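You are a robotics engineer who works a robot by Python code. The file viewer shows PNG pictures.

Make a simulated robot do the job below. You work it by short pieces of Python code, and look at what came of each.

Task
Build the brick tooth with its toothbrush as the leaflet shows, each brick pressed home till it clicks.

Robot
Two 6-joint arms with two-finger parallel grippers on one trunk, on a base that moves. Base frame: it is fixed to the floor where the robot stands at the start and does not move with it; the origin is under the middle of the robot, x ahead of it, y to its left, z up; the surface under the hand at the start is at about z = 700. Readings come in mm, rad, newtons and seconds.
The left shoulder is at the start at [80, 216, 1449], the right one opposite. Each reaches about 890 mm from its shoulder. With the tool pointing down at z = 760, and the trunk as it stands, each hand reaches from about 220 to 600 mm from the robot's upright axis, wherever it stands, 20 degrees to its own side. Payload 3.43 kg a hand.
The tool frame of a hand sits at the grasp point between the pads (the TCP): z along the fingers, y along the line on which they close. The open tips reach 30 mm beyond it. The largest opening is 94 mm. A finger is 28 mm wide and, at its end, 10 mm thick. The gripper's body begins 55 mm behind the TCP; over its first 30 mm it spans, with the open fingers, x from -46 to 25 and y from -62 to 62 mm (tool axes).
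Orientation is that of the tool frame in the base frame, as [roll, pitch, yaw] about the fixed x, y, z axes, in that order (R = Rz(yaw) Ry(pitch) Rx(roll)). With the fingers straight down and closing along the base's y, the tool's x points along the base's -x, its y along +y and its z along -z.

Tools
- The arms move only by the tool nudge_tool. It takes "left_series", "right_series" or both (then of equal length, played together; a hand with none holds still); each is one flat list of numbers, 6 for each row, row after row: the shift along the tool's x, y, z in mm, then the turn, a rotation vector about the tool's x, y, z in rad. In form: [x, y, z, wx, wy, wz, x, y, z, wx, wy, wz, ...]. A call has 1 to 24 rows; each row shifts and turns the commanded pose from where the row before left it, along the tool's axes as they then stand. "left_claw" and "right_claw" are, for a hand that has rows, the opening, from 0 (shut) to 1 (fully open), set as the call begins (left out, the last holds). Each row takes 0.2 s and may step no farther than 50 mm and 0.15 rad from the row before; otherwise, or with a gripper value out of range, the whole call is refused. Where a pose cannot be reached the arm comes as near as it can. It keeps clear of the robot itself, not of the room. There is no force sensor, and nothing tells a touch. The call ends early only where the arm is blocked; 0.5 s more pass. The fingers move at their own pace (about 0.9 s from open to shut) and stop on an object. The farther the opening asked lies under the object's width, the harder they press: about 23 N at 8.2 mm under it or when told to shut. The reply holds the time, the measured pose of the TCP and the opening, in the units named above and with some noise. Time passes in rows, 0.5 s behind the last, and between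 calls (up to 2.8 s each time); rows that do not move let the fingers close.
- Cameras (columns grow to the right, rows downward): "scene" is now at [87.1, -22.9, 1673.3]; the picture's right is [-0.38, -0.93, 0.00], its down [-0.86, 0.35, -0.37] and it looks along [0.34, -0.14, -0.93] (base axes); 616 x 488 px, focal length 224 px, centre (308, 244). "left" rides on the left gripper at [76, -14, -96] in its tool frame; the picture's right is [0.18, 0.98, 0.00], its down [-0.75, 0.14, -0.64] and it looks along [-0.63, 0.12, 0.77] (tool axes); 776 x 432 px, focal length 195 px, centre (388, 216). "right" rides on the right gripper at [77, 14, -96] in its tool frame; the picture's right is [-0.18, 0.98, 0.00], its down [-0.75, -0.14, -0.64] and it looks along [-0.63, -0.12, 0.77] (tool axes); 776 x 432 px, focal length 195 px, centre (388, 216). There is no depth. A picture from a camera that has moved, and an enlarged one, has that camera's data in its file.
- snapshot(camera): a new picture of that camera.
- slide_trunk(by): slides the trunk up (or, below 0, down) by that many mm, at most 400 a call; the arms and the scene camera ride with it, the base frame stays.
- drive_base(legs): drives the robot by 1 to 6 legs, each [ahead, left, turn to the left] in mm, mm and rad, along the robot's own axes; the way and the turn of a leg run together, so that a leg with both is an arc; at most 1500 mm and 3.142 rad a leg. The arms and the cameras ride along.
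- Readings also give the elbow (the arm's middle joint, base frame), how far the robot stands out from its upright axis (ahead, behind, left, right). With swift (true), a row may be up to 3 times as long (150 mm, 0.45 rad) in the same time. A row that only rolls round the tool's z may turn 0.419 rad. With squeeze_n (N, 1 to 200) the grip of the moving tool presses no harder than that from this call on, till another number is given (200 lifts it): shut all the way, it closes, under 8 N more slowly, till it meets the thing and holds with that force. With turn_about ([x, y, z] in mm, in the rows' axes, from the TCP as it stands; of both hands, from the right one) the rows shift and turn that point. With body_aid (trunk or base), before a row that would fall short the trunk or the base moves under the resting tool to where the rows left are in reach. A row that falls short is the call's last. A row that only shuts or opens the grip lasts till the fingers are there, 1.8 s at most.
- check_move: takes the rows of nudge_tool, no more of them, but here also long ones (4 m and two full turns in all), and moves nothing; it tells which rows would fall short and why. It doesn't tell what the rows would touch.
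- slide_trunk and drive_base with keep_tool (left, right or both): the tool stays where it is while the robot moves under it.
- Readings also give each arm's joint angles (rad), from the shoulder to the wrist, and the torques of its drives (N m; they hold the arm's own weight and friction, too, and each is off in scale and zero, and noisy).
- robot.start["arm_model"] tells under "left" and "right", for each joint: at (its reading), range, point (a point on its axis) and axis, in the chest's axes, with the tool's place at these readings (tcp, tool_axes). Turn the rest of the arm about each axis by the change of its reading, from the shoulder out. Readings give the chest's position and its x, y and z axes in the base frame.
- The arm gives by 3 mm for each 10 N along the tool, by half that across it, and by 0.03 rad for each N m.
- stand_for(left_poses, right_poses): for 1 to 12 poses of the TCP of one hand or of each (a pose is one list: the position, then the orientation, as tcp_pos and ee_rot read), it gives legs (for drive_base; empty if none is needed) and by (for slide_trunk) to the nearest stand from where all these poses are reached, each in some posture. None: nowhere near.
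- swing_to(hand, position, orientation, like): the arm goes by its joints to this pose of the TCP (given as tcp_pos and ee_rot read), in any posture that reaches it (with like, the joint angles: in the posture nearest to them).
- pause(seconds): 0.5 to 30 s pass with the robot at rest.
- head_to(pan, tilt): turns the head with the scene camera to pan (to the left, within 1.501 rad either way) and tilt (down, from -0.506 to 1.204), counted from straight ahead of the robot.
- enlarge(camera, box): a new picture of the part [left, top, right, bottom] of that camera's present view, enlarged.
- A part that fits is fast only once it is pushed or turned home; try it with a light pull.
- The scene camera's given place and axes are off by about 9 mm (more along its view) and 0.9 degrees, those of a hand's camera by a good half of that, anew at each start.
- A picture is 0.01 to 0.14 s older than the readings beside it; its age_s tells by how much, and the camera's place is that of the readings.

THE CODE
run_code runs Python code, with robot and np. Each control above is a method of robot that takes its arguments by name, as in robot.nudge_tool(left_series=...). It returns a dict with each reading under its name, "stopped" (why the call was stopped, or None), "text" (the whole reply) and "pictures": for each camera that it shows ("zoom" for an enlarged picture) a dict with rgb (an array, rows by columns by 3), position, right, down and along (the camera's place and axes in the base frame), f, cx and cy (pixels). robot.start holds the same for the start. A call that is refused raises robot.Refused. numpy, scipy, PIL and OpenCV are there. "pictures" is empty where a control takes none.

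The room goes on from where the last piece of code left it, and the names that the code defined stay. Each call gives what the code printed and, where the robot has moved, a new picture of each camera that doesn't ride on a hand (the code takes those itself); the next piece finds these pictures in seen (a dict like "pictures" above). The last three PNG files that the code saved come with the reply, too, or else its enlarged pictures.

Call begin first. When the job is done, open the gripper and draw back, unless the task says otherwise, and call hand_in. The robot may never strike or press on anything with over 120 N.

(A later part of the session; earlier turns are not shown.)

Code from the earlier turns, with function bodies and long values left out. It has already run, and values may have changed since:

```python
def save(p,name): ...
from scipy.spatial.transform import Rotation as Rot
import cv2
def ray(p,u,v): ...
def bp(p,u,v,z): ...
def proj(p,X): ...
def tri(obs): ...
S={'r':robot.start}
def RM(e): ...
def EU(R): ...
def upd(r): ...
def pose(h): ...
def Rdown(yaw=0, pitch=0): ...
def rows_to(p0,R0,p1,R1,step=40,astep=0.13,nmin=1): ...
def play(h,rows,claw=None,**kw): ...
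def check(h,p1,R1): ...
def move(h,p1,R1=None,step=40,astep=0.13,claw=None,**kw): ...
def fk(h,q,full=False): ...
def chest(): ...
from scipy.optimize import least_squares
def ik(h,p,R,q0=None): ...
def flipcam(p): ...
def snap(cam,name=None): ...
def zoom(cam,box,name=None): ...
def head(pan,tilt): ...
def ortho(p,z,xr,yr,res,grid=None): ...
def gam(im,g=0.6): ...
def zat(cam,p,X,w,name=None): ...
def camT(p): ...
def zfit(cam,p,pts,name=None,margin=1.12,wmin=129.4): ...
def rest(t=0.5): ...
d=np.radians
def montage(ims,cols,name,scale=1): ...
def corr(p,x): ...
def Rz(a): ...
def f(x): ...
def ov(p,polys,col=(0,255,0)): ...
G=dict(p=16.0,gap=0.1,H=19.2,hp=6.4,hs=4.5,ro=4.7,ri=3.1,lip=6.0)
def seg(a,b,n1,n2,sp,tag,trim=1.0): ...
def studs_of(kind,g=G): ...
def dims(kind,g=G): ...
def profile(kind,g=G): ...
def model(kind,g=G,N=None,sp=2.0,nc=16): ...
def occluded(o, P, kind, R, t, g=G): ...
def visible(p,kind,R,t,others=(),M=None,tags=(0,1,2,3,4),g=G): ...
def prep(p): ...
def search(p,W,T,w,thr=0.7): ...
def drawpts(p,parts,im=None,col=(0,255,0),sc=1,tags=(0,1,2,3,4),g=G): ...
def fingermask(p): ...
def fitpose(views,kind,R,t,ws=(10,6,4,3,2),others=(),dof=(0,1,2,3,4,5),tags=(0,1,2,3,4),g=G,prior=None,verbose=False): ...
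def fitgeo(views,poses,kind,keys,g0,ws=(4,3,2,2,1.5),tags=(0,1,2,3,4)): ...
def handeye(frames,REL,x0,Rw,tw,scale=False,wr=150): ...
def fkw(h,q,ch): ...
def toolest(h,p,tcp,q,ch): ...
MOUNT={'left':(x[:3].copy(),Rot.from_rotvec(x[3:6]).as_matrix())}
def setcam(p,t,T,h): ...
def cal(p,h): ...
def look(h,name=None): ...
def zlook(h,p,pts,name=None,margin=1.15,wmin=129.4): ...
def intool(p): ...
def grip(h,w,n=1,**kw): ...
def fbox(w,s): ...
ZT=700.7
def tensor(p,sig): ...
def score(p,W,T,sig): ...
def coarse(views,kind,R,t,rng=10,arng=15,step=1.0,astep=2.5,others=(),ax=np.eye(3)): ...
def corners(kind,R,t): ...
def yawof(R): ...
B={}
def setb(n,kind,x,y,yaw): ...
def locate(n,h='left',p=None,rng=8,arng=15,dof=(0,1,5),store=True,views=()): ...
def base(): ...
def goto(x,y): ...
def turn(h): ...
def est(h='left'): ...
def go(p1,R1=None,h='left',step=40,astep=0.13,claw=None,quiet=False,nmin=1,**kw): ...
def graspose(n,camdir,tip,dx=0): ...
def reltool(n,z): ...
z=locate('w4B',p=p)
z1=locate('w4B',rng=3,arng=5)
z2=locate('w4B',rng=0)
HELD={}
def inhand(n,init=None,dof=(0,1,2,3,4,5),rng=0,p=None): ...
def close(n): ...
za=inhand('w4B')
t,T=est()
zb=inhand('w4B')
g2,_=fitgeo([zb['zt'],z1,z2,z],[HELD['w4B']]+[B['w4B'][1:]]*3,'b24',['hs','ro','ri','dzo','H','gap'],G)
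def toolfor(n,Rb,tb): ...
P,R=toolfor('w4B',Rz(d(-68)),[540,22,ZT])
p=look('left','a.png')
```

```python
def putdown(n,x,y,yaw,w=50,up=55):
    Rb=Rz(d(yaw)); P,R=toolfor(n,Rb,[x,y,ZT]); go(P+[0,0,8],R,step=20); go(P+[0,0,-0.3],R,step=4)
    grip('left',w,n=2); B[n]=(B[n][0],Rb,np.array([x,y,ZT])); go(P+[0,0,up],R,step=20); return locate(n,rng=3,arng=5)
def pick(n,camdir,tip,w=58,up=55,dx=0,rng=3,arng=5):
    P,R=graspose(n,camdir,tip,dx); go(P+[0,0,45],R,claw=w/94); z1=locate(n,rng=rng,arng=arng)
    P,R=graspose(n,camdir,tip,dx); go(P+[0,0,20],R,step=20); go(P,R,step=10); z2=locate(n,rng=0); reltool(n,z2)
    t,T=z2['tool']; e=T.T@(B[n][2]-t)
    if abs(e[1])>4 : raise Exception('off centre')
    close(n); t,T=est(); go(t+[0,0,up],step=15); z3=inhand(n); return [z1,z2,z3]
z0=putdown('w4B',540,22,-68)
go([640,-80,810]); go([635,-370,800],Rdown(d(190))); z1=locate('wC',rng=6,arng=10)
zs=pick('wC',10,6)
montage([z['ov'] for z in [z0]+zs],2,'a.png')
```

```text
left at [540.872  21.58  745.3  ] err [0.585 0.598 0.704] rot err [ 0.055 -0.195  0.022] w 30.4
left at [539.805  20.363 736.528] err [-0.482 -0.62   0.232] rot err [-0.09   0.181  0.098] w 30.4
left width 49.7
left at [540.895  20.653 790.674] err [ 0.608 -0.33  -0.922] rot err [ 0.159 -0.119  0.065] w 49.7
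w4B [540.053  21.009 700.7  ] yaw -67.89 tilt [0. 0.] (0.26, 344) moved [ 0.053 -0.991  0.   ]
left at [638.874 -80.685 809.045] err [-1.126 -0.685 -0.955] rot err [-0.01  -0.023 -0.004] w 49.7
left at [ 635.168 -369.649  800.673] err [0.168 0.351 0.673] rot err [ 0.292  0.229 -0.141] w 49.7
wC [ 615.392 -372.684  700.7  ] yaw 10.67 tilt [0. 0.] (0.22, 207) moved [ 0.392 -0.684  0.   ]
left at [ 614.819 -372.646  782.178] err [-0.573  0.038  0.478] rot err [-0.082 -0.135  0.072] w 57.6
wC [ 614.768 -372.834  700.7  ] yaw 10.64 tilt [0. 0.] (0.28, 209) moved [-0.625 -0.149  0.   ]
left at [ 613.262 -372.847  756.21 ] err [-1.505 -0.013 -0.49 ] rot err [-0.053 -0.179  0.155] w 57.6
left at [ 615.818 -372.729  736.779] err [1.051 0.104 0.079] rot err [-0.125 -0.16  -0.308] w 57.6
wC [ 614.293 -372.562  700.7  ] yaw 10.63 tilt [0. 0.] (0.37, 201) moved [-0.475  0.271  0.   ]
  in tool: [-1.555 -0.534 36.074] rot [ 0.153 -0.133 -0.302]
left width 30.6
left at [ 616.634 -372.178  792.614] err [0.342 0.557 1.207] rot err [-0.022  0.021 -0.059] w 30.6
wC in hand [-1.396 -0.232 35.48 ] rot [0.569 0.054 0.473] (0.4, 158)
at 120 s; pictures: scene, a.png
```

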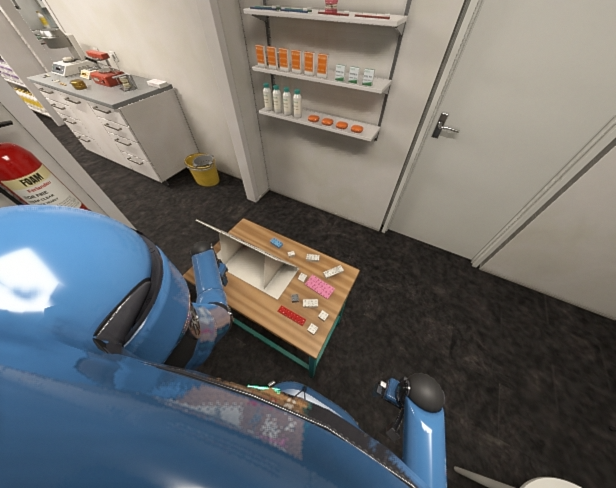

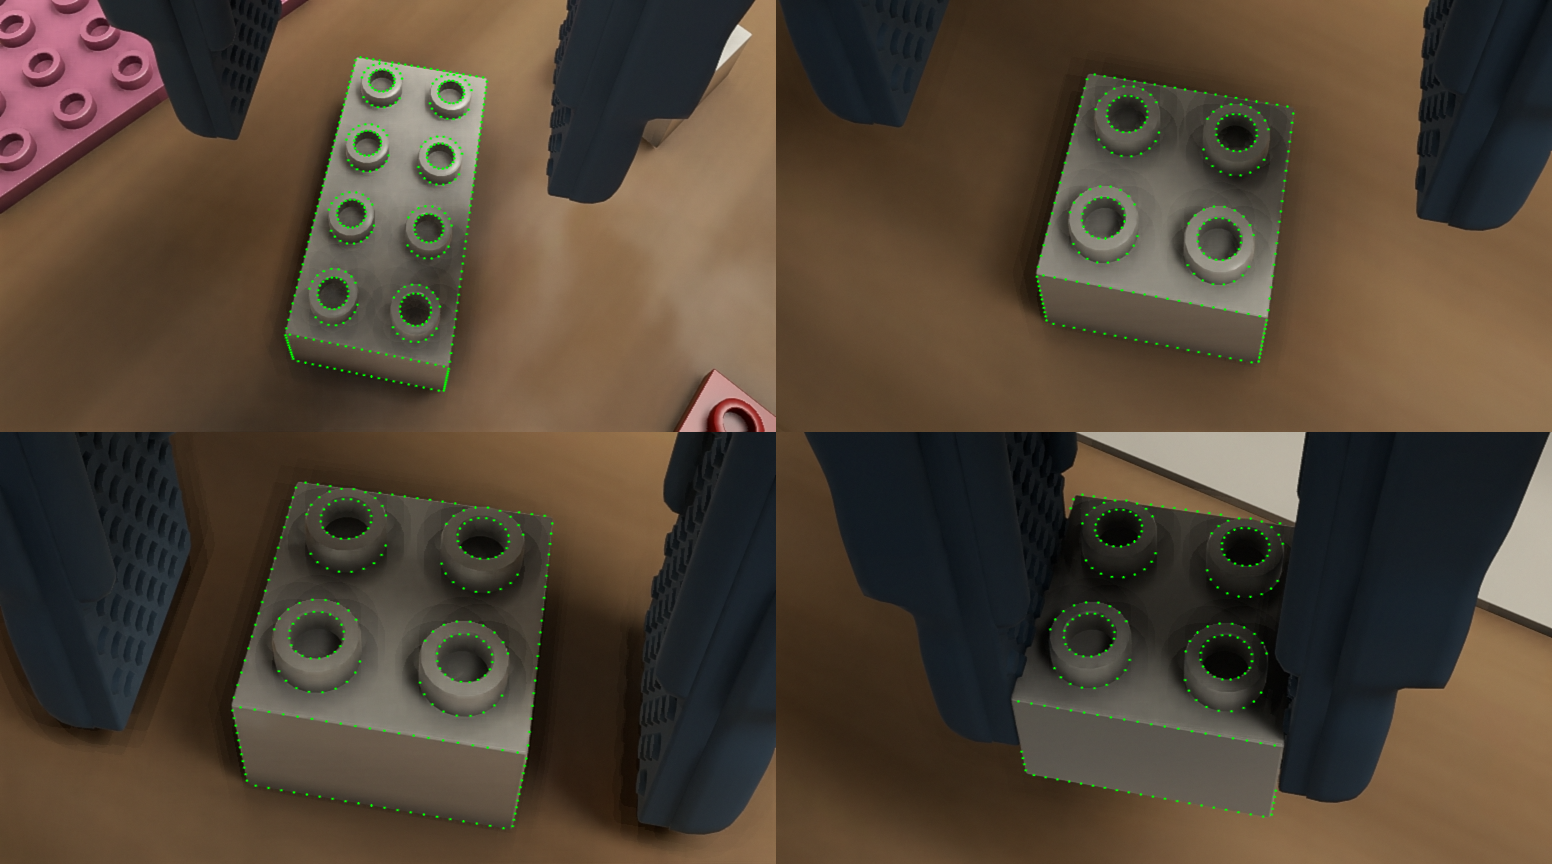

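```python
def rob(v):
    b=base(); return Rz(b[2])@np.array(v,float)+[b[0],b[1],0]
go([660,-200,860]); go(rob([290,200,890]),Rdown(base()[2]))
goto(1070,220); goto(1200,420); turn(d(-95)); turn(d(-7.2)); goto(1170,478)
head(0,0.85); print(S['r']['left_gripper_width'])
```

```text
left at [ 659.452 -200.571  859.629] err [-0.548 -0.571 -0.371] rot err [ 0.005 -0.049  0.04 ] w 30.6
left at [725.233  11.107 891.18 ] err [0.059 0.391 1.18 ] rot err [-0.11   0.148  0.032] w 30.6
base [1069.9    221.2      3.018] [336.0, 368.0, 373.0, 370.0]
base [1197.9    416.4      3.024] [337.0, 409.0, 368.0, 354.0]
base [1200.8    421.6     -1.659] [336.0, 370.0, 346.0, 355.0]
base [1195.7    421.7     -0.128] [336.0, 400.0, 373.0, 351.0]
base [1178.7    475.9     -0.123] [336.0, 406.0, 370.0, 379.0]
30.6
at 138 s; pictures: scene
```

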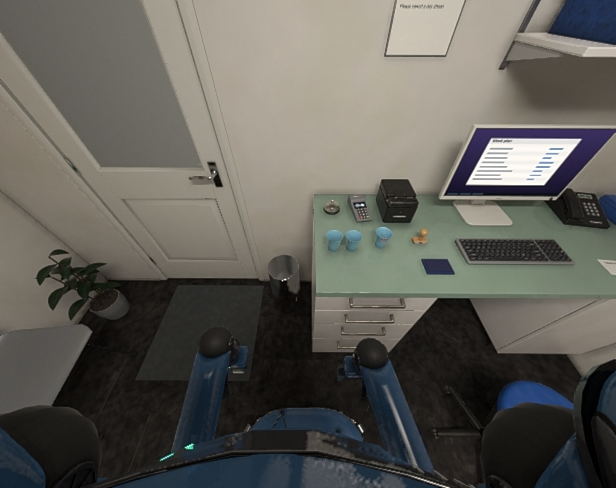

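```python
goto(400,572); goto(-40,625); goto(-120,-80); goto(-25,-92)
head(0.0,0.85); print(S['r']['text'])
```

```text
base [382.7   574.     -0.118] [337.0, 371.0, 370.0, 379.0]
base [-44.8   624.8    -0.115] [338.0, 387.0, 368.0, 380.0]
base [-124.3    -68.      -0.129] [337.0, 387.0, 371.0, 380.0]
base [-25.6   -91.     -0.128] [337.0, 370.0, 374.0, 381.0]
t: 153.2
left_tcp_pos: [287.8, 71.7, 890.5]
left_ee_rot: [3.141, 0.002, 3.019]
left_gripper_width: 30.6
left_joint angles: [-0.07, -0.396, 0.0, 2.224, 0.0, -1.826, 0.072]
left_joint torques: [-1.38, -0.65, -0.3, 7.82, -0.13, -0.22, -0.01]
left_elbow: [-23.3, 133.5, 1049.5]
right_tcp_pos: [221.5, -292.2, 861.2]
right_ee_rot: [3.141, -0.002, 3.014]
right_gripper_width: 94.0
right_joint angles: [-0.239, -0.447, 0.0, 2.164, 0.0, -1.717, 0.239]
right_joint torques: [-0.19, 0.91, -0.01, 5.64, -0.1, 0.01, -0.06]
right_elbow: [-96.0, -331.1, 1055.6]
trunk travel left (down, up): [-730.0, 110.0]
robot x, y, heading: [-25.8, -90.9, -0.128]
stands out: [336.0, 370.0, 374.0, 381.0]
chest position: [-26.1, -91.1, 1399.6]
chest axes: [[0.992, -0.1261, 0.0001], [0.1261, 0.992, 0.0], [-0.0001, 0.0, 1.0]]
head pan, tilt: [-0.002, 0.852]
at 153 s; pictures: scene
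```

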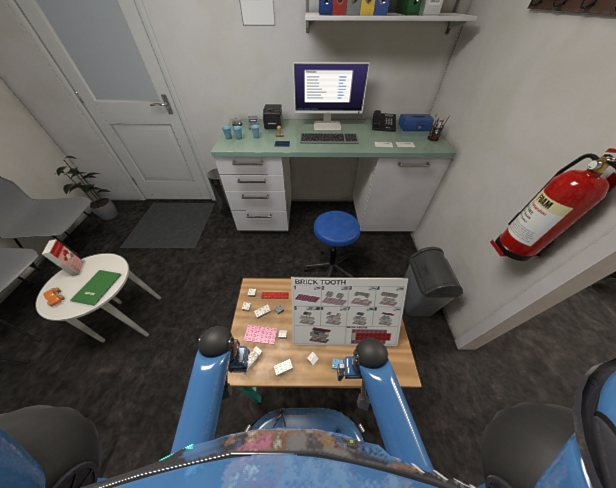

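```python
ST={'plate':('plate',np.eye(3),np.zeros(3))}   # built parts, in the plate's frame
def slot(colc,level,yaw=0): return Rz(d(yaw)),np.array([(colc-3.5)*16,0,G['hp']+level*19.0])
def world(parts,R,t): return [(k,R@r,t+R@x) for k,r,x in parts]
_MC={}
def mcache(kind):
    key=(kind,tuple(sorted(G.items())))
    if key not in _MC: _MC[key]=model(kind)
    return _MC[key]
def fitgroup(views,parts,R,t,others=(),ws=(8,6,4,3,2),dof=(0,1,2,3,4,5),tags=(0,1,2,3,4),piv=None):
    dof=list(dof);R0=R.copy();t0=t.copy();x=np.zeros(6); piv=t0 if piv is None else piv
    def PZ(x):
        Q=Rot.from_rotvec(x[3:]).as_matrix(); return Q@R0,piv+Q@(t0-piv)+x[:3]
    for w in ws:
        R,t=PZ(x);Wp=world(parts,R,t);D=[]
        for p in views:
            for i,(k,r,xx) in enumerate(parts):
                M=mcache(k); v=visible(p,k,Wp[i][1],Wp[i][2],[o for j,o in enumerate(Wp) if j!=i]+list(others),M,tags if w<=4 else [a for a in tags if a<3])
                if v.sum()<3: continue
                P=M[0][v]@r.T+xx; m,nv,wt=search(p,P@R.T+t,M[1][v]@r.T@R.T,w); D.append((p,P,m,nv,wt))
        def f(y):
            xx=x.copy();xx[dof]=y;R,t=PZ(xx); return np.concatenate([((proj(p,P@R.T+t)-m)*nv).sum(1)*wt for p,P,m,nv,wt in D])
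        s=least_squares(f,x[dof],loss='cauchy',f_scale=max(0.5,w/4),x_scale=np.array([1,1,1,.02,.02,.02])[dof]);x[dof]=s.x
    R,t=PZ(x);nz=s.fun[s.fun!=0]; return R,t,(round(float(np.median(abs(nz))),2),len(nz))
def seestruct(held=None,p=None,dof=(0,1,2,3,4,5),ws=(14,10,6,4,3,2),verbose=True):
    p=p or look('left'); _,R,t=B['plate']; parts=list(ST.values()); tt,T=p['tool']
    oth=[(B[held][0],T@HELD[held][0],tt+T@HELD[held][1])] if held else []
    z=zlook('left',p,np.vstack([corners(*w) for w in world(parts,R,t)+oth]),margin=1.08)
    R,t,e=fitgroup([z],parts,R,t,oth,ws=ws,dof=dof)
    if verbose: print('struct',t,'yaw %.2f'%yawof(R),'tilt',np.degrees(R[:2,2]),e)
    B['plate']=('plate',R,t); z['ov']=drawpts(z,world(parts,R,t)+oth); z['st']=(R,t); return z
def relheld(n,z,sl):
    # pose of the held brick against its slot, in the plate's frame
    R,t=z['st']; tt,T=z['tool']; Rh=R.T@T@HELD[n][0]; th=R.T@(tt+T@HELD[n][1]-t)
    Q=Rh@sl[0].T; k=np.round(yawof(Q)/90)*90 if B[n][0]=='b22' else (np.round(yawof(Q)/180)*180 if B[n][0]!='slope' else 0)
    rv=Rot.from_matrix(Q@Rz(d(-k))).as_rotvec(); print('  held vs slot',th-sl[1],'rot',np.degrees(rv)); return th-sl[1],rv
def hoverpose(n,sl,dz):
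    _,R,t=B['plate']; R=Rz(d(yawof(R))); Rh,th=HELD[n]
    opts=(0,90,180,270) if B[n][0]=='b22' else ((0,180) if B[n][0]!='slope' else (0,))
    c=[toolfor(n,R@sl[0]@Rz(d(k)),t+R@sl[1]+[0,0,dz]) for k in opts]
    return max(c,key=lambda a:a[1][:,0]@(R@[CAMSIDE,0,0]))
CAMSIDE=-1
upd(robot.slide_trunk(by=-60))
sl=slot(1.5,0); go([430,60,800],Rdown(d(-104))); zh=inhand('wC'); z0=seestruct('wC')
P,R=hoverpose('wC',sl,20); go(P,R); z1=seestruct('wC'); relheld('wC',z1,sl)
montage([zh['ov'],z0['ov'],z1['ov'],look('left')],2,'a.png')
```

```text
left at [429.659  60.113 801.236] err [-0.341  0.113  1.236] rot err [ 0.072 -0.141  0.2  ] w 30.6
wC in hand [-1.532 -0.191 35.628] rot [0.442 0.116 0.315] (0.32, 165)
struct [442.038  29.832 700.815] yaw -104.29 tilt [-0.004 -0.014] (0.1, 579)
left at [449.873  61.433 762.168] err [-0.371 -0.986 -0.293] rot err [-0.327 -0.127 -0.301] w 30.6
struct [442.278  29.015 700.95 ] yaw -104.29 tilt [0.021 0.027] (0.12, 584)
  held vs slot [ 0.507 -0.438 19.598] rot [ 0.218 -0.254 -0.302]
at 159 s; pictures: scene, a.png
```

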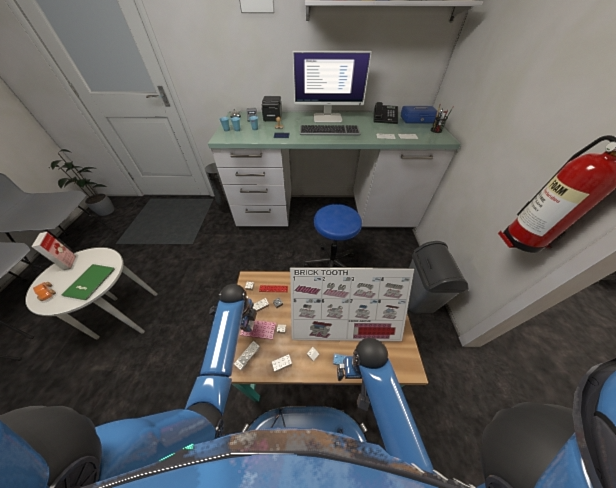

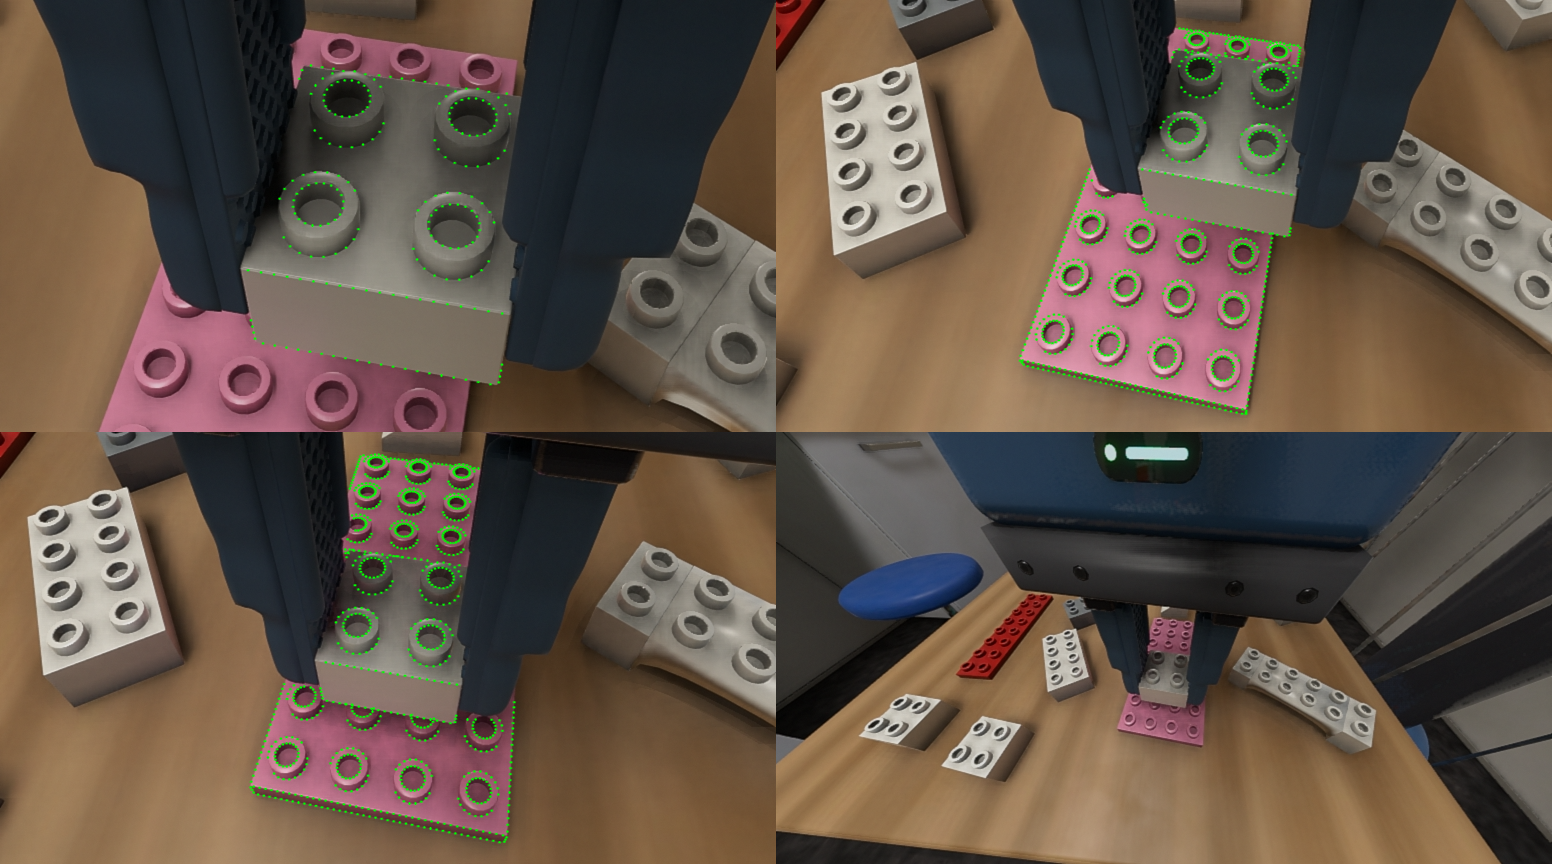

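```python
def geomask(z):
    zt=intool(z); H,W=z['rgb'].shape[:2]; m=np.zeros((H,W),np.uint8); w=z['w']/2
    boxes=[]
    for s in (-1,1):
        boxes.append([(x,s*(w+y),zz) for x in(-14,14) for y in (0,10.5) for zz in (30,-55)])
        boxes.append([(x,s*(w+y),zz) for x in(-16.5,16.5) for y,zz in ((-0.3,8),(15,13),(-0.3,-55),(24,-55))])
    boxes.append([(x,y,zz) for x in (-46,25) for y in (-64,64) for zz in (-54,-70)])
    for b_ in boxes:
        uv=proj(zt,np.array(b_,float)); cv2.fillConvexPoly(m,cv2.convexHull(np.round(uv).astype(np.int32)),1)
    return cv2.dilate(m,np.ones((9,9),np.uint8))>0
_zl=zlook
def zlook(h,p,pts,name=None,margin=1.15,wmin=129.4):
    z=_zl(h,p,pts,name,margin,wmin)
    if h=='left': z['mask']=geomask(z)
    return z
def inhand(n,p=None,free=False):
    kind=B[n][0]; R,t=HELD[n]
    p=p or look('left'); tt,T=p['tool']; z=zlook('left',p,corners(kind,T@R,tt+T@t),margin=1.25); zt=intool(z)
    R,t,e=fitpose([zt],kind,R,t,ws=(10,6,4,3,2)); Rf,tf,ef=R,t,e
    F=np.diag([1,-1,-1.]); k=np.round(yawof(R@F)/90)*90; eu=EU(R@F@Rz(d(-k))); 
    R=Rot.from_euler('y',eu[1]).as_matrix()@Rz(d(k))@F; t=t*[1,0,1]
    R,t,e=fitpose([zt],kind,R,t,ws=(6,4,3,2),dof=(0,2,4)); 
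    print(n,'in hand free',tf,np.degrees(eu),ef,'| square',t,'pitch %.2f'%np.degrees(EU(R@F@Rz(d(-k)))[1]),e)
    HELD[n]=(Rf,tf) if free else (R,t); z['ov']=drawpts(zt,[(kind,)+HELD[n]]); z['zt']=zt; return z
zh=inhand('wC'); im=zh['ov'].copy(); im[zh['mask']]=im[zh['mask']]//2+np.array([60,0,0],np.uint8)
def nud(v,rv=(0,0,0),n=1,claw=None,about=None,**kw):
    # shift v and turn rv, both in base axes
    t,T=S['T']; row=list(T.T@np.array(v,float)/n)+list(T.T@np.array(rv,float)/n)
    if about is not None: kw['turn_about']=[float(a) for a in about]
    return play('left',[row]*n+[[0]*6],claw,**kw)
def servo(n,sl,dz,it=4,tol=0.25,atol=0.25):
    for i in range(it+1):
        z=seestruct(n,ws=(8,5,3,2),verbose=False); e,rv=relheld(n,z,sl); S['T']=z['tool']; e=e-[0,0,dz]
        if (abs(e[:2]).max()<tol and abs(e[2])<1 and abs(np.degrees(rv[2]))<atol and abs(np.degrees(rv[:2])).max()<0.4) or i==it: break
        R=z['st'][0]; nud(-R@e,-R@rv,about=HELD[n][1],n=max(1,int(np.linalg.norm(e)/6)))
    return z
z=servo('wC',sl,7,it=6)
montage([im,z['ov']],2,'a.png')
```

```text
wC in hand free [-1.505 -0.18  35.667] [0.472 0.223 0.265] (0.35, 156) | square [-1.508  0.    35.666] pitch 0.22 (0.38, 155)
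  held vs slot [ 0.479 -0.265 19.581] rot [ 0.649 -0.153  0.007]
  held vs slot [0.325 0.592 6.882] rot [-0.326  0.099 -0.003]
  held vs slot [-0.679  0.524  6.653] rot [0.123 0.153 0.008]
  held vs slot [ 0.369 -0.204  6.56 ] rot [0.21  0.198 0.006]
  held vs slot [ 0.463 -0.12   7.238] rot [-0.234 -0.405  0.004]
  held vs slot [-0.706 -0.28   6.944] rot [ 0.133  0.151 -0.   ]
  held vs slot [0.384 0.093 6.82 ] rot [-0.269  0.135 -0.007]
at 162 s; pictures: scene, a.png
```

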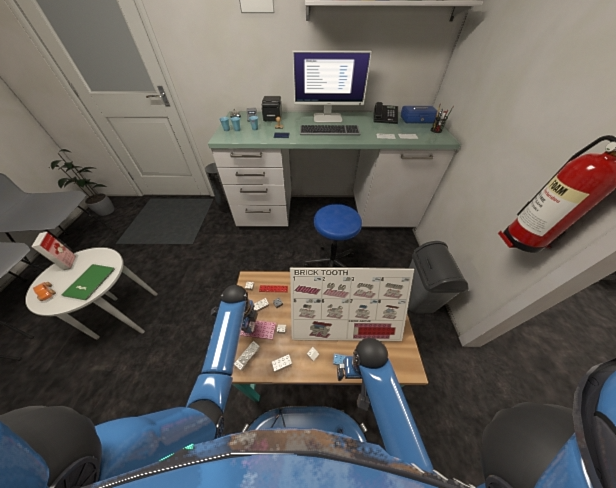

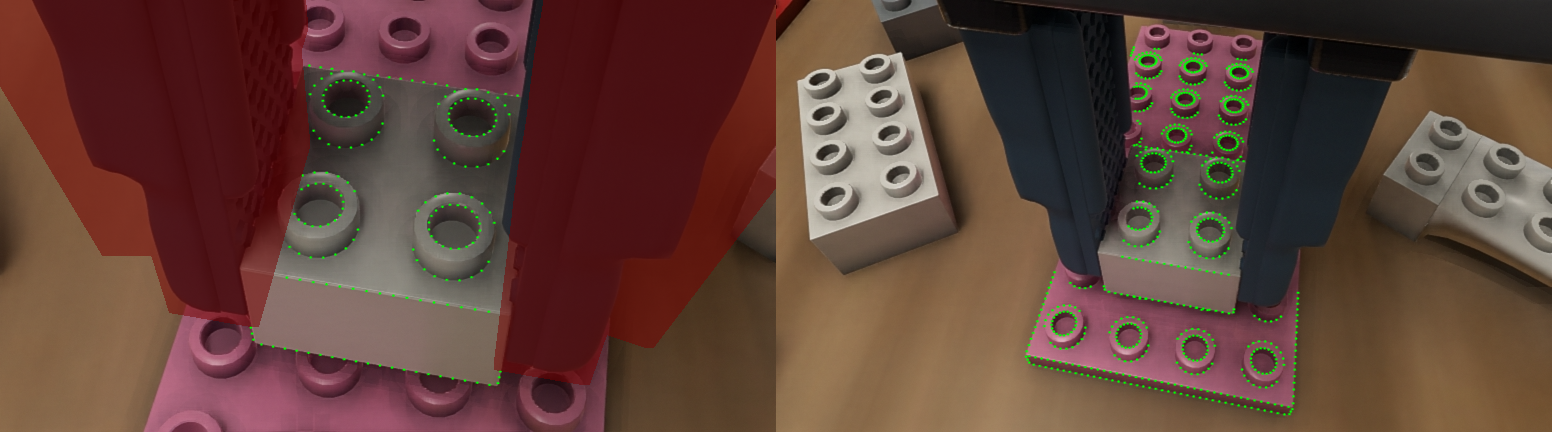

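```python
def hitbox(o,P,lo,hi):
    D=o-P; D=np.where(abs(D)<1e-9,1e-9,D); a=(lo-P)/D; b=(hi-P)/D; t0=np.maximum(np.minimum(a,b).max(1),0); t1=np.minimum(np.maximum(a,b).min(1),1); return t1>t0
_vis=visible
def visible(p,kind,R,t,others=(),M=None,tags=(0,1,2,3,4),g=G):
    M=M if M is not None else model(kind,g)
    if p.get('hand')!='left' or 'tool' not in p: return _vis(p,kind,R,t,others,M,tags,g)
    q=dict(p);q['mask']=None; v=_vis(q,kind,R,t,others,M,tags,g)
    tt,T=p['tool']; P=(M[0]@R.T+t-tt)@T; o=MOUNT['left'][0]; w=p['w']/2
    bx=[([-46,-64,-70],[25,64,-53.5])]
    for s in (-1,1):
        for x,y0,y1,z0,z1 in ((14.6,-0.3,11,-55,30.6),(16.8,-1.2,16,-55,10),(16.8,0,24,-55,-20)):
            ys=sorted([s*(w+y0),s*(w+y1)]); bx.append(([-x,ys[0],z0],[x,ys[1],z1]))
    for lo,hi in bx: v&=~hitbox(o,P,np.array(lo,float),np.array(hi,float))
    return v
def jac(h='left'):
    q=S['r'][h+'_joint angles']; p,R,pts,axs=fk(h,q,True); return np.array([np.r_[np.cross(a,p-c)/1000,a] for a,c in zip(axs,pts)])
def tq(): return np.array(S['r']['left_joint torques'])
def force(t0):
    J=jac(); idx=[0,1,3,4,5,6]; F=np.linalg.lstsq(J[idx][:,:3],(tq()-t0)[idx],rcond=None)[0]; return chest()[1]@F
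def step(n,sl,dz,nrow=2,t0=None,lat=(0,0)):
    nud([lat[0],lat[1],-dz],n=nrow); S['cmd']-=dz; p=look('left'); zh=inhand(n,p,free=True) if False else None
    z=seestruct(n,p,ws=(8,5,3,2),verbose=False); print('cmd %.1f'%S['cmd'],'F',force(t0).round(0) if t0 is not None else '',end=''); relheld(n,z,sl); return z
zh=inhand('wC'); t0=tq(); S['cmd']=6.8; zs=[]
for dz in (2,2,2,2): zs.append(step('wC',sl,dz,t0=t0))
zh2=inhand('wC')
montage([zh['ov'],zh2['ov'],zs[1]['rgb'],zs[-1]['rgb']],2,'a.png')
```

```text
wC in hand free [-1.501 -0.158 35.649] [0.357 0.203 0.239] (0.25, 163) | square [-1.528  0.    35.703] pitch 0.22 (0.28, 162)
cmd 4.8 F [-0. -0.  1.]  held vs slot [ 0.425 -0.004  5.29 ] rot [-0.367  0.101 -0.003]
cmd 2.8 F [ 1. -1. -3.]  held vs slot [0.019 0.059 3.976] rot [-0.338  0.113  0.135]
cmd 0.8 F [-1. -2. -4.]  held vs slot [-0.002  0.083  3.426] rot [-0.311  0.149  0.136]
cmd -1.2 F [ 1. -2. -8.]  held vs slot [0.019 0.089 3.193] rot [-0.293  0.151  0.132]
wC in hand free [-1.526 -0.155 35.673] [0.338 0.183 0.216] (0.27, 162) | square [-1.558  0.    35.738] pitch 0.20 (0.28, 162)
at 165 s; pictures: scene, a.png
```

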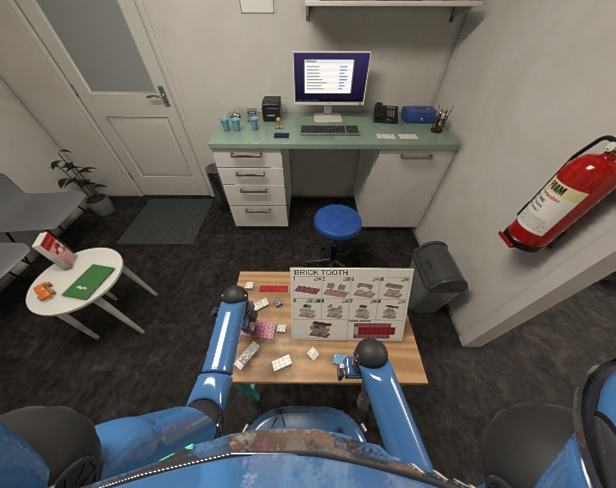

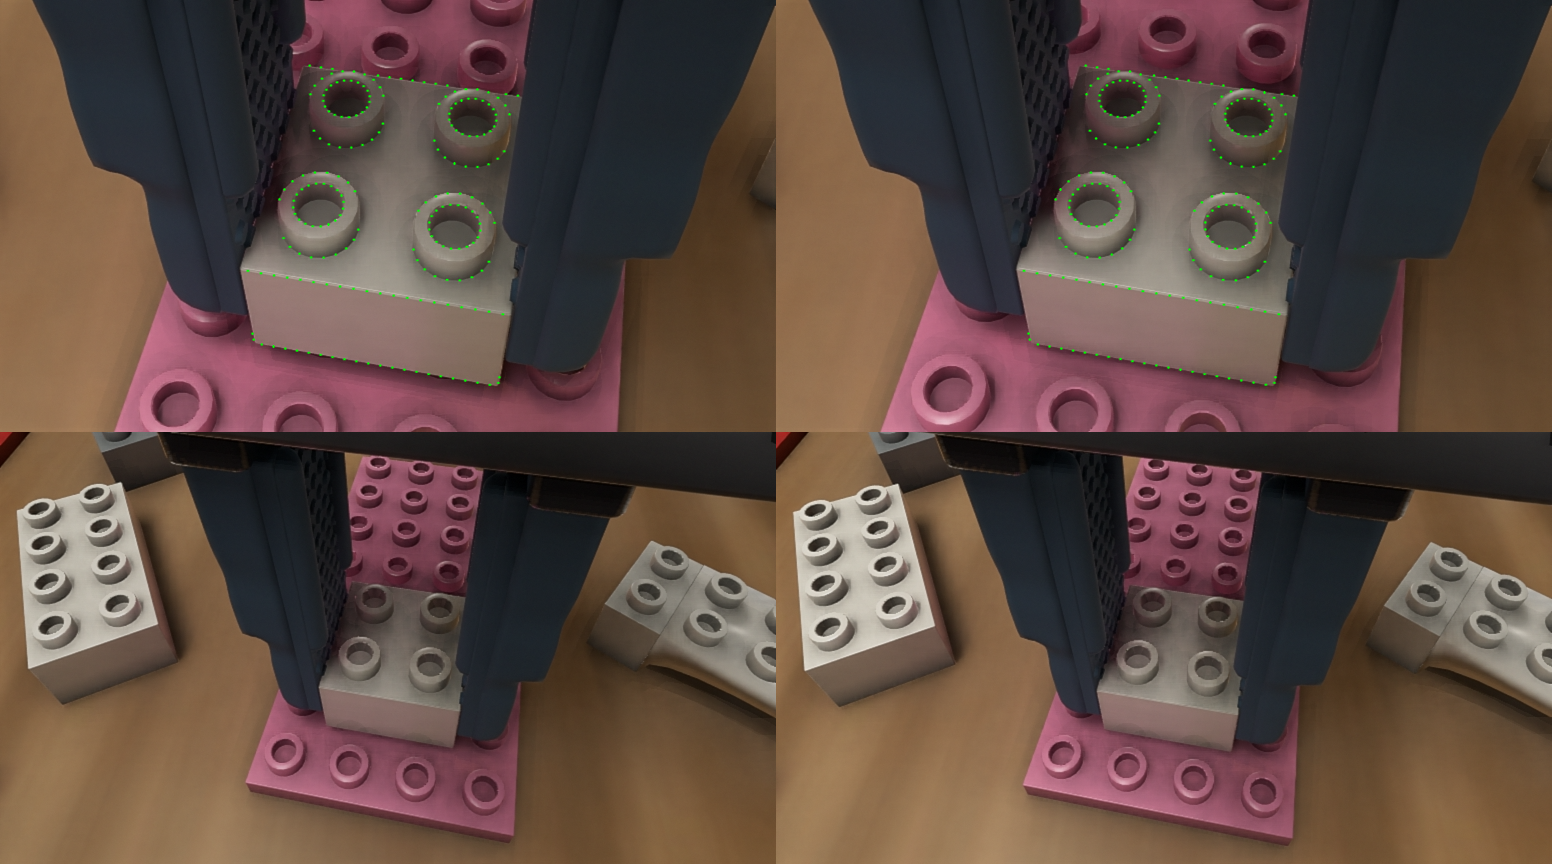

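```python
def step(n,sl,dz,nrow=2,t0=None,lat=(0,0),upd_hand=True):
    r=nud([lat[0],lat[1],-dz],n=nrow); S['cmd']-=dz; p=look('left')
    if upd_hand:
        kind=B[n][0]; R,t=HELD[n]; tt,T=p['tool']; zz=intool(zlook('left',p,corners(kind,T@R,tt+T@t),margin=1.25)); HELD[n]=fitpose([zz],kind,R,t,ws=(10,6,4,3,2),dof=(0,2,4))[:2]
    z=seestruct(n,p,ws=(8,5,3,2),verbose=False); print('cmd %.1f'%S['cmd'],'F',force(t0).round(0) if t0 is not None else '','hand z %.2f'%HELD[n][1][2],end=''); z['rel']=relheld(n,z,sl); z['stopped']=r.get('stopped'); return z
zs=[]
for i in range(6):
    z=step('wC',sl,2,t0=t0); zs.append(z)
    if z['rel'][0][2]<0.5 or z['stopped']: break
montage([zs[0]['rgb'],zs[-1]['rgb']],2,'a.png')
```

```text
cmd -3.2 F [ 2. -1. -8.] hand z 35.74  held vs slot [0.043 0.093 0.518] rot [-0.33   0.134  0.128]
cmd -5.2 F [  5.  -2. -17.] hand z 35.76  held vs slot [0.037 0.112 0.428] rot [-0.215  0.124  0.138]
at 167 s; pictures: scene, a.png
```

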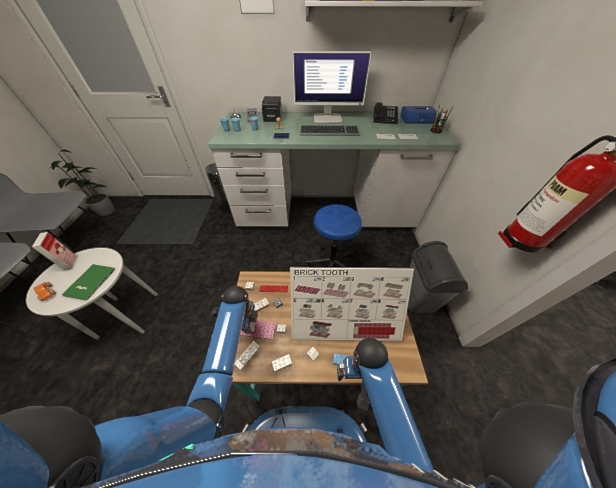

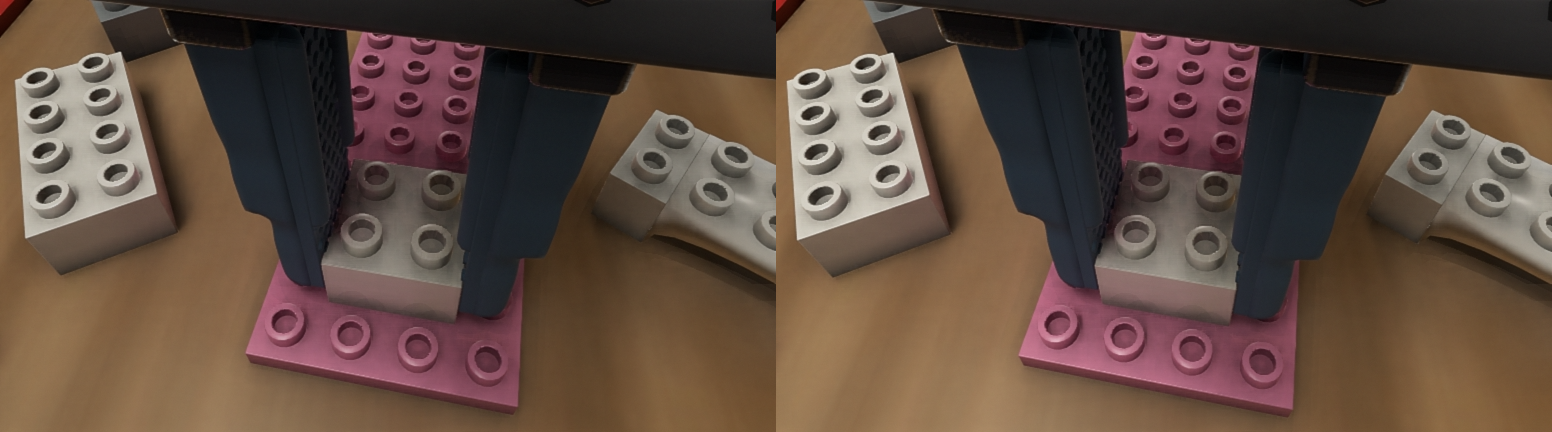

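```python
z=step('wC',sl,3,t0=t0)
for dz in (-5,-4,-4): z=step('wC',sl,dz,t0=t0); print('   plate',z['st'][1],np.degrees(z['st'][0][:2,2]))
save(z,'a.png')
```

```text
cmd -8.2 F [  8.  -3. -24.] hand z 35.79  held vs slot [0.08  0.12  0.261] rot [-0.003  0.032  0.132]
cmd -3.2 F [  3.  -1. -12.] hand z 35.76  held vs slot [0.071 0.076 0.286] rot [-0.023  0.038  0.127]
   plate [442.795  29.248 700.851] [0.048 0.05 ]
cmd 0.8 F [ 1. -0. -1.] hand z 35.74  held vs slot [0.067 0.087 0.308] rot [-0.033  0.017  0.119]
   plate [441.81   29.417 702.272] [ 0.165 -0.025]
cmd 4.8 F [ 1. -0. -2.] hand z 35.76  held vs slot [0.739 0.694 3.472] rot [ 0.489 -1.689  0.978]
   plate [441.388  29.937 702.706] [ 0.209 -1.765]
at 170 s; pictures: scene, a.png
```

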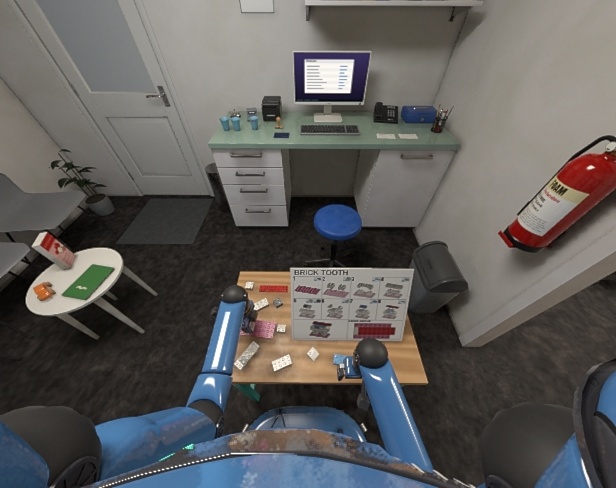

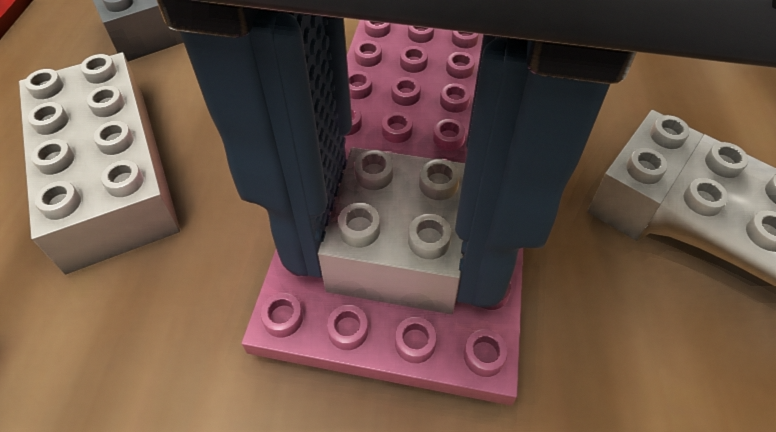

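```python
def struct_from_hand(n,sl):
    tt,T=est(); Rb=T@HELD[n][0]; tb=tt+T@HELD[n][1]; R0=B['plate'][1]
    k=np.round(yawof((R0@sl[0]).T@Rb)/90)*90; R=Rb@Rz(d(-k))@sl[0].T; B['plate']=('plate',R,tb-R@(sl[1]+[0,0,.3]))
struct_from_hand('wC',sl); z=seestruct('wC'); e,rv=relheld('wC',z,sl)
if abs(e[2])<0.6:
    S['T']=z['tool']; R=z['st'][0]; nud(-30*R[:,0]*[1,1,0],n=4); struct_from_hand('wC',sl); z=seestruct('wC'); relheld('wC',z,sl)
    nud([0,0,ZT-0.8-z['st'][1][2]],n=3); struct_from_hand('wC',sl); z=seestruct('wC'); relheld('wC',z,sl)
    grip('left',48,n=2); ST['wC']=('b22',sl[0],sl[1]+[0,0,0.25]); del B['wC']; nud([0,0,45],n=3); z2=seestruct()
    montage([z['ov'],z2['ov']],2,'a.png')
```

```text
struct [442.305  28.684 706.816] yaw -104.43 tilt [0.112 0.022] (0.11, 414)
  held vs slot [0.062 0.073 0.275] rot [-0.061  0.015  0.101]
struct [449.339  57.789 705.926] yaw -104.46 tilt [0.15  0.027] (0.12, 412)
  held vs slot [0.066 0.076 0.273] rot [-0.068  0.013  0.099]
struct [449.424  57.805 701.439] yaw -104.37 tilt [0.051 0.026] (0.11, 415)
  held vs slot [0.061 0.07  0.283] rot [-0.029  0.025  0.109]
left width 47.6
struct [449.487  58.211 701.391] yaw -104.38 tilt [ 0.144 -0.14 ] (0.13, 1186)
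at 174 s; pictures: scene, a.png
```

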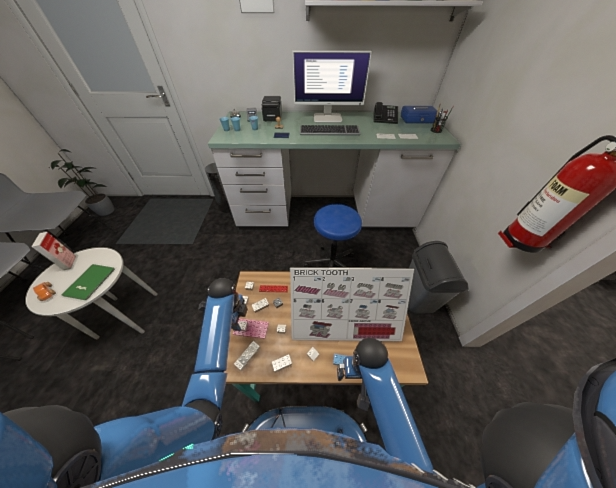

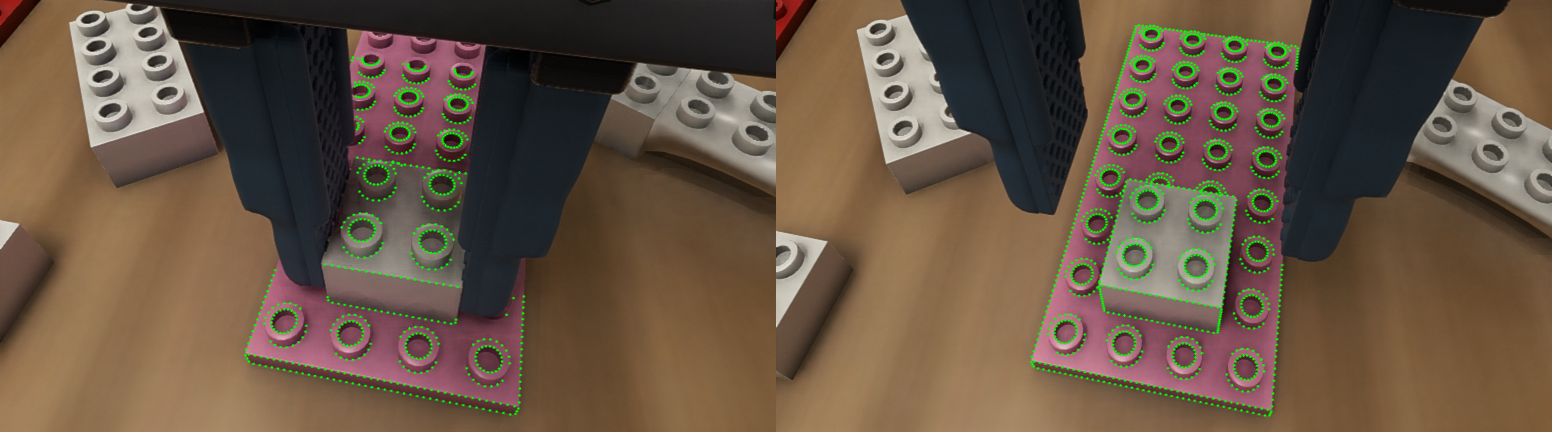

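```python
def slot(colc,level,yaw=0): return Rz(d(yaw)),np.array([(colc-3.5)*16,0,G['hp']+0.25+level*19.2])
def locate(n,h='left',p=None,rng=8,arng=15,dof=(0,1,5),store=True,views=()):
    kind,R,t=B[n]; p=p or look(h); z=zlook(h,p,corners(kind,R,t),margin=1.15+rng/30)
    oth=[B[k] for k in B if k!=n and k!='plate' and np.linalg.norm(B[k][2]-t)<110]+world(ST.values(),*B['plate'][1:])
    vs=[z]+list(views)
    if rng: R,t=coarse(vs,kind,R,t,rng,arng,others=oth)
    R,t,e=fitpose(vs,kind,R,t,ws=(8,6,4,3,2),dof=dof,others=oth)
    print(n,t,'yaw %.2f'%yawof(R),e,'moved',t-B[n][2])
    if store: B[n]=(kind,R,t)
    z['ov']=drawpts(z,[(kind,R,t)]); z['e']=e; return z
def pick(n,camdir,tip,w=54,up=55,dx=0,rng=4,arng=5):
    P,R=graspose(n,camdir,tip,dx); t,T=est()
    if t[2]>P[2]+60: go([P[0],P[1],t[2]],R,claw=w/94,quiet=True)
    go(P+[0,0,45],R,claw=w/94); z1=locate(n,rng=rng,arng=arng)
    if z1['e'][0]>0.55: save(z1,'a.png'); raise Exception('poor fit')
    P,R=graspose(n,camdir,tip,dx); go(P+[0,0,20],R,step=20,quiet=True); go(P,R,step=10); z2=locate(n,rng=2,arng=2.5); reltool(n,z2)
    t,T=z2['tool']; e=T.T@(B[n][2]-t)
    if abs(e[1])>3 or z2['e'][0]>0.7: save(z2,'a.png'); raise Exception('off centre')
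    close(n); t,T=est(); go(t+[0,0,up],step=15,quiet=True); z3=inhand(n); return [z1,z2,z3]
def servo(n,sl,dz,it=4,tol=0.45,atol=0.25):
    for i in range(it+1):
        z=seestruct(n,ws=(12,8,5,3,2),verbose=False); e,rv=relheld(n,z,sl); S['T']=z['tool']; e=e-[0,0,dz]
        if (abs(e[:2]).max()<tol and abs(e[2])<1.2 and abs(np.degrees(rv[2]))<atol and abs(np.degrees(rv[:2])).max()<0.45) or i==it: break
        R=z['st'][0]; g=1 if i==0 else 0.7; nud(-R@e*[g,g,1],-R@rv*[g,g,1],about=HELD[n][1],n=max(1,int(np.linalg.norm(e)/6)))
    S['cmd']=e[2]+dz; return z
def bring(n,sl,clear=30):
    P,R=hoverpose(n,sl,clear); t,T=est()
    if t[2]<P[2]: go([t[0],t[1],P[2]],quiet=True); t,T=est()
    go([P[0],P[1],t[2]],R,quiet=True)
    if t[2]>P[2]+3: go(P,R,quiet=True)
    zh=inhand(n); z0=seestruct(n); P,R=hoverpose(n,sl,14); go(P,R,step=10,quiet=True); z=servo(n,sl,7.5); return [zh,z0,z]
zs=pick('wA',75,7.5)
sl=slot(5.5,0); zb=bring('wA',sl,40)
montage([z['ov'] for z in [zs[1]]+zb],2,'a.png')
```

```text
left at [572.31   92.369 782.157] err [ 1.341  0.656 -1.043] rot err [-0.165  0.063  0.12 ] w 53.6
wA [571.394  92.214 700.7  ] yaw -14.97 (0.49, 210) moved [0.425 0.5   0.   ]
left at [572.085  92.061 737.896] err [ 0.691 -0.153 -0.304] rot err [0.128 0.174 0.284] w 53.6
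wA [571.398  92.111 700.7  ] yaw -15.00 (0.32, 204) moved [ 0.004 -0.102  0.   ]
  in tool: [-0.177 -0.547 37.198] rot [-0.078  0.201 90.315]
left width 30.8
wA in hand free [ 0.203 -0.101 36.333] [ 0.063 -0.126  0.136] (0.31, 179) | square [ 0.104  0.    36.553] pitch -0.07 (0.37, 177)
wA in hand free [ 0.189 -0.101 36.365] [ 0.062 -0.113  0.159] (0.29, 176) | square [ 0.094  0.    36.576] pitch -0.06 (0.31, 175)
struct [449.2    58.623 700.645] yaw -104.40 tilt [ 0.176 -0.159] (0.19, 797)
  held vs slot [-0.537  0.281 13.551] rot [ 0.05  -0.272  0.151]
  held vs slot [ 0.599 -0.256  6.717] rot [-0.024  0.177 -0.36 ]
  held vs slot [-0.214 -0.139  7.927] rot [-0.039  0.2    0.158]
at 184 s; pictures: scene, a.png
```

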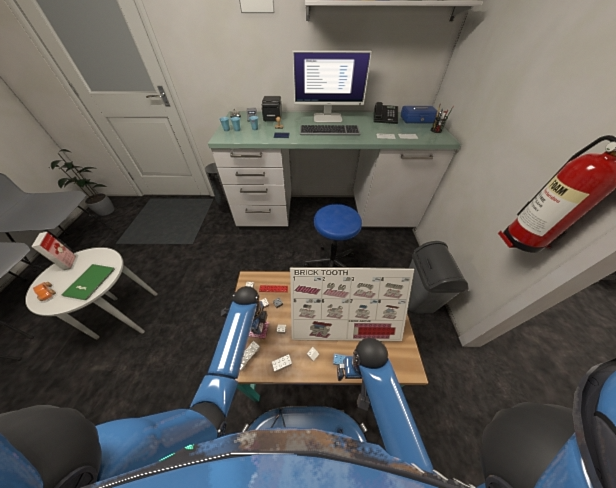

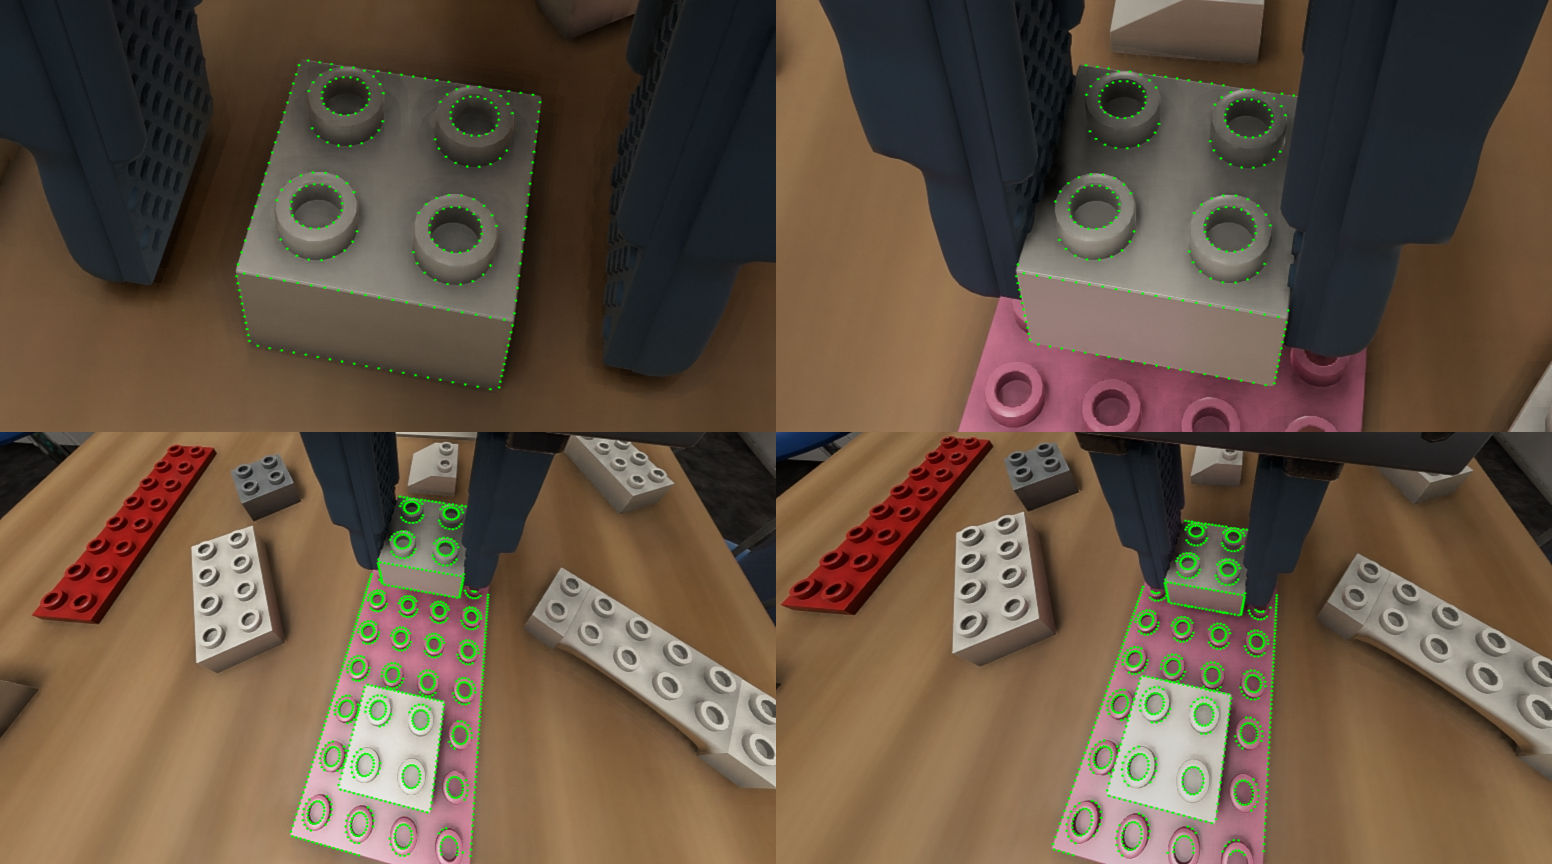

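```python
def press(n,sl,maxover=11,minover=8):
    t0=tq(); z=step(n,sl,S['cmd']-3,nrow=3,t0=t0); z=step(n,sl,3,t0=t0)
    e,rv=z['rel']
    if abs(e[:2]).max()>0.9: print('not centred'); return z
    while S['cmd']>-maxover+0.1:
        z=step(n,sl,2,t0=t0); e,rv=z['rel']
        if z['stopped'] or abs(e[:2]).max()>1.2 or HELD[n][1][2]<S.get('minz',34.8): print('stop'); break
        if e[2]<0.3 and S['cmd']<=-minover+0.1: break
    return z
def unload(n,sl,z,to=-1):
    dz=z['rel'][0][2]+to-S['cmd']; return step(n,sl,-dz,nrow=3)
def release(n,sl,w=46,up=45):
    grip('left',w,n=2); ST[n]=(B[n][0],sl[0],sl[1]); del B[n]; nud([0,0,up],n=3); z=seestruct(); z['chk']=checkpart(n,z); return z
def checkpart(n,z):
    R,t=z['st']; rest_=[v for k,v in ST.items() if k!=n]; me=world([ST[n]],R,t)
    R1,t1,e1=fitgroup([z],rest_,R,t,me,ws=(4,3,2)); R2,t2,e2=fitgroup([z],[ST[n]],R,t,world(rest_,R,t),ws=(5,4,3,2),piv=me[0][2])
    c=R1.T@(t2+R2@ST[n][2]-t1)-ST[n][2]; rv=np.degrees(Rot.from_matrix(R1.T@R2).as_rotvec()); print('  check',n,c,rv,e1,e2); return c,rv
z=press('wA',sl); save(z,'a.png')
```

```text
cmd 3.0 F [ 3.  1. -5.] hand z 36.59  held vs slot [ 0.096 -0.042  3.803] rot [-0.066  0.197  0.095]
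cmd 0.0 F [ 1. -0. -6.] hand z 36.59  held vs slot [ 0.11  -0.035  3.141] rot [-0.018  0.242  0.047]
cmd -2.0 F [  4.   0. -12.] hand z 36.62  held vs slot [0.114 0.008 1.843] rot [-0.001  0.359  0.068]
cmd -4.0 F [  4.   0. -12.] hand z 36.61  held vs slot [ 0.097 -0.02   0.542] rot [-0.018  0.26   0.055]
cmd -6.0 F [  6.  -1. -20.] hand z 36.61  held vs slot [ 0.093 -0.015  0.216] rot [-0.071  0.21   0.043]
cmd -8.0 F [  6.  -2. -25.] hand z 36.64  held vs slot [0.115 0.024 0.075] rot [-0.066  0.067  0.042]
at 189 s; pictures: scene, a.png
```

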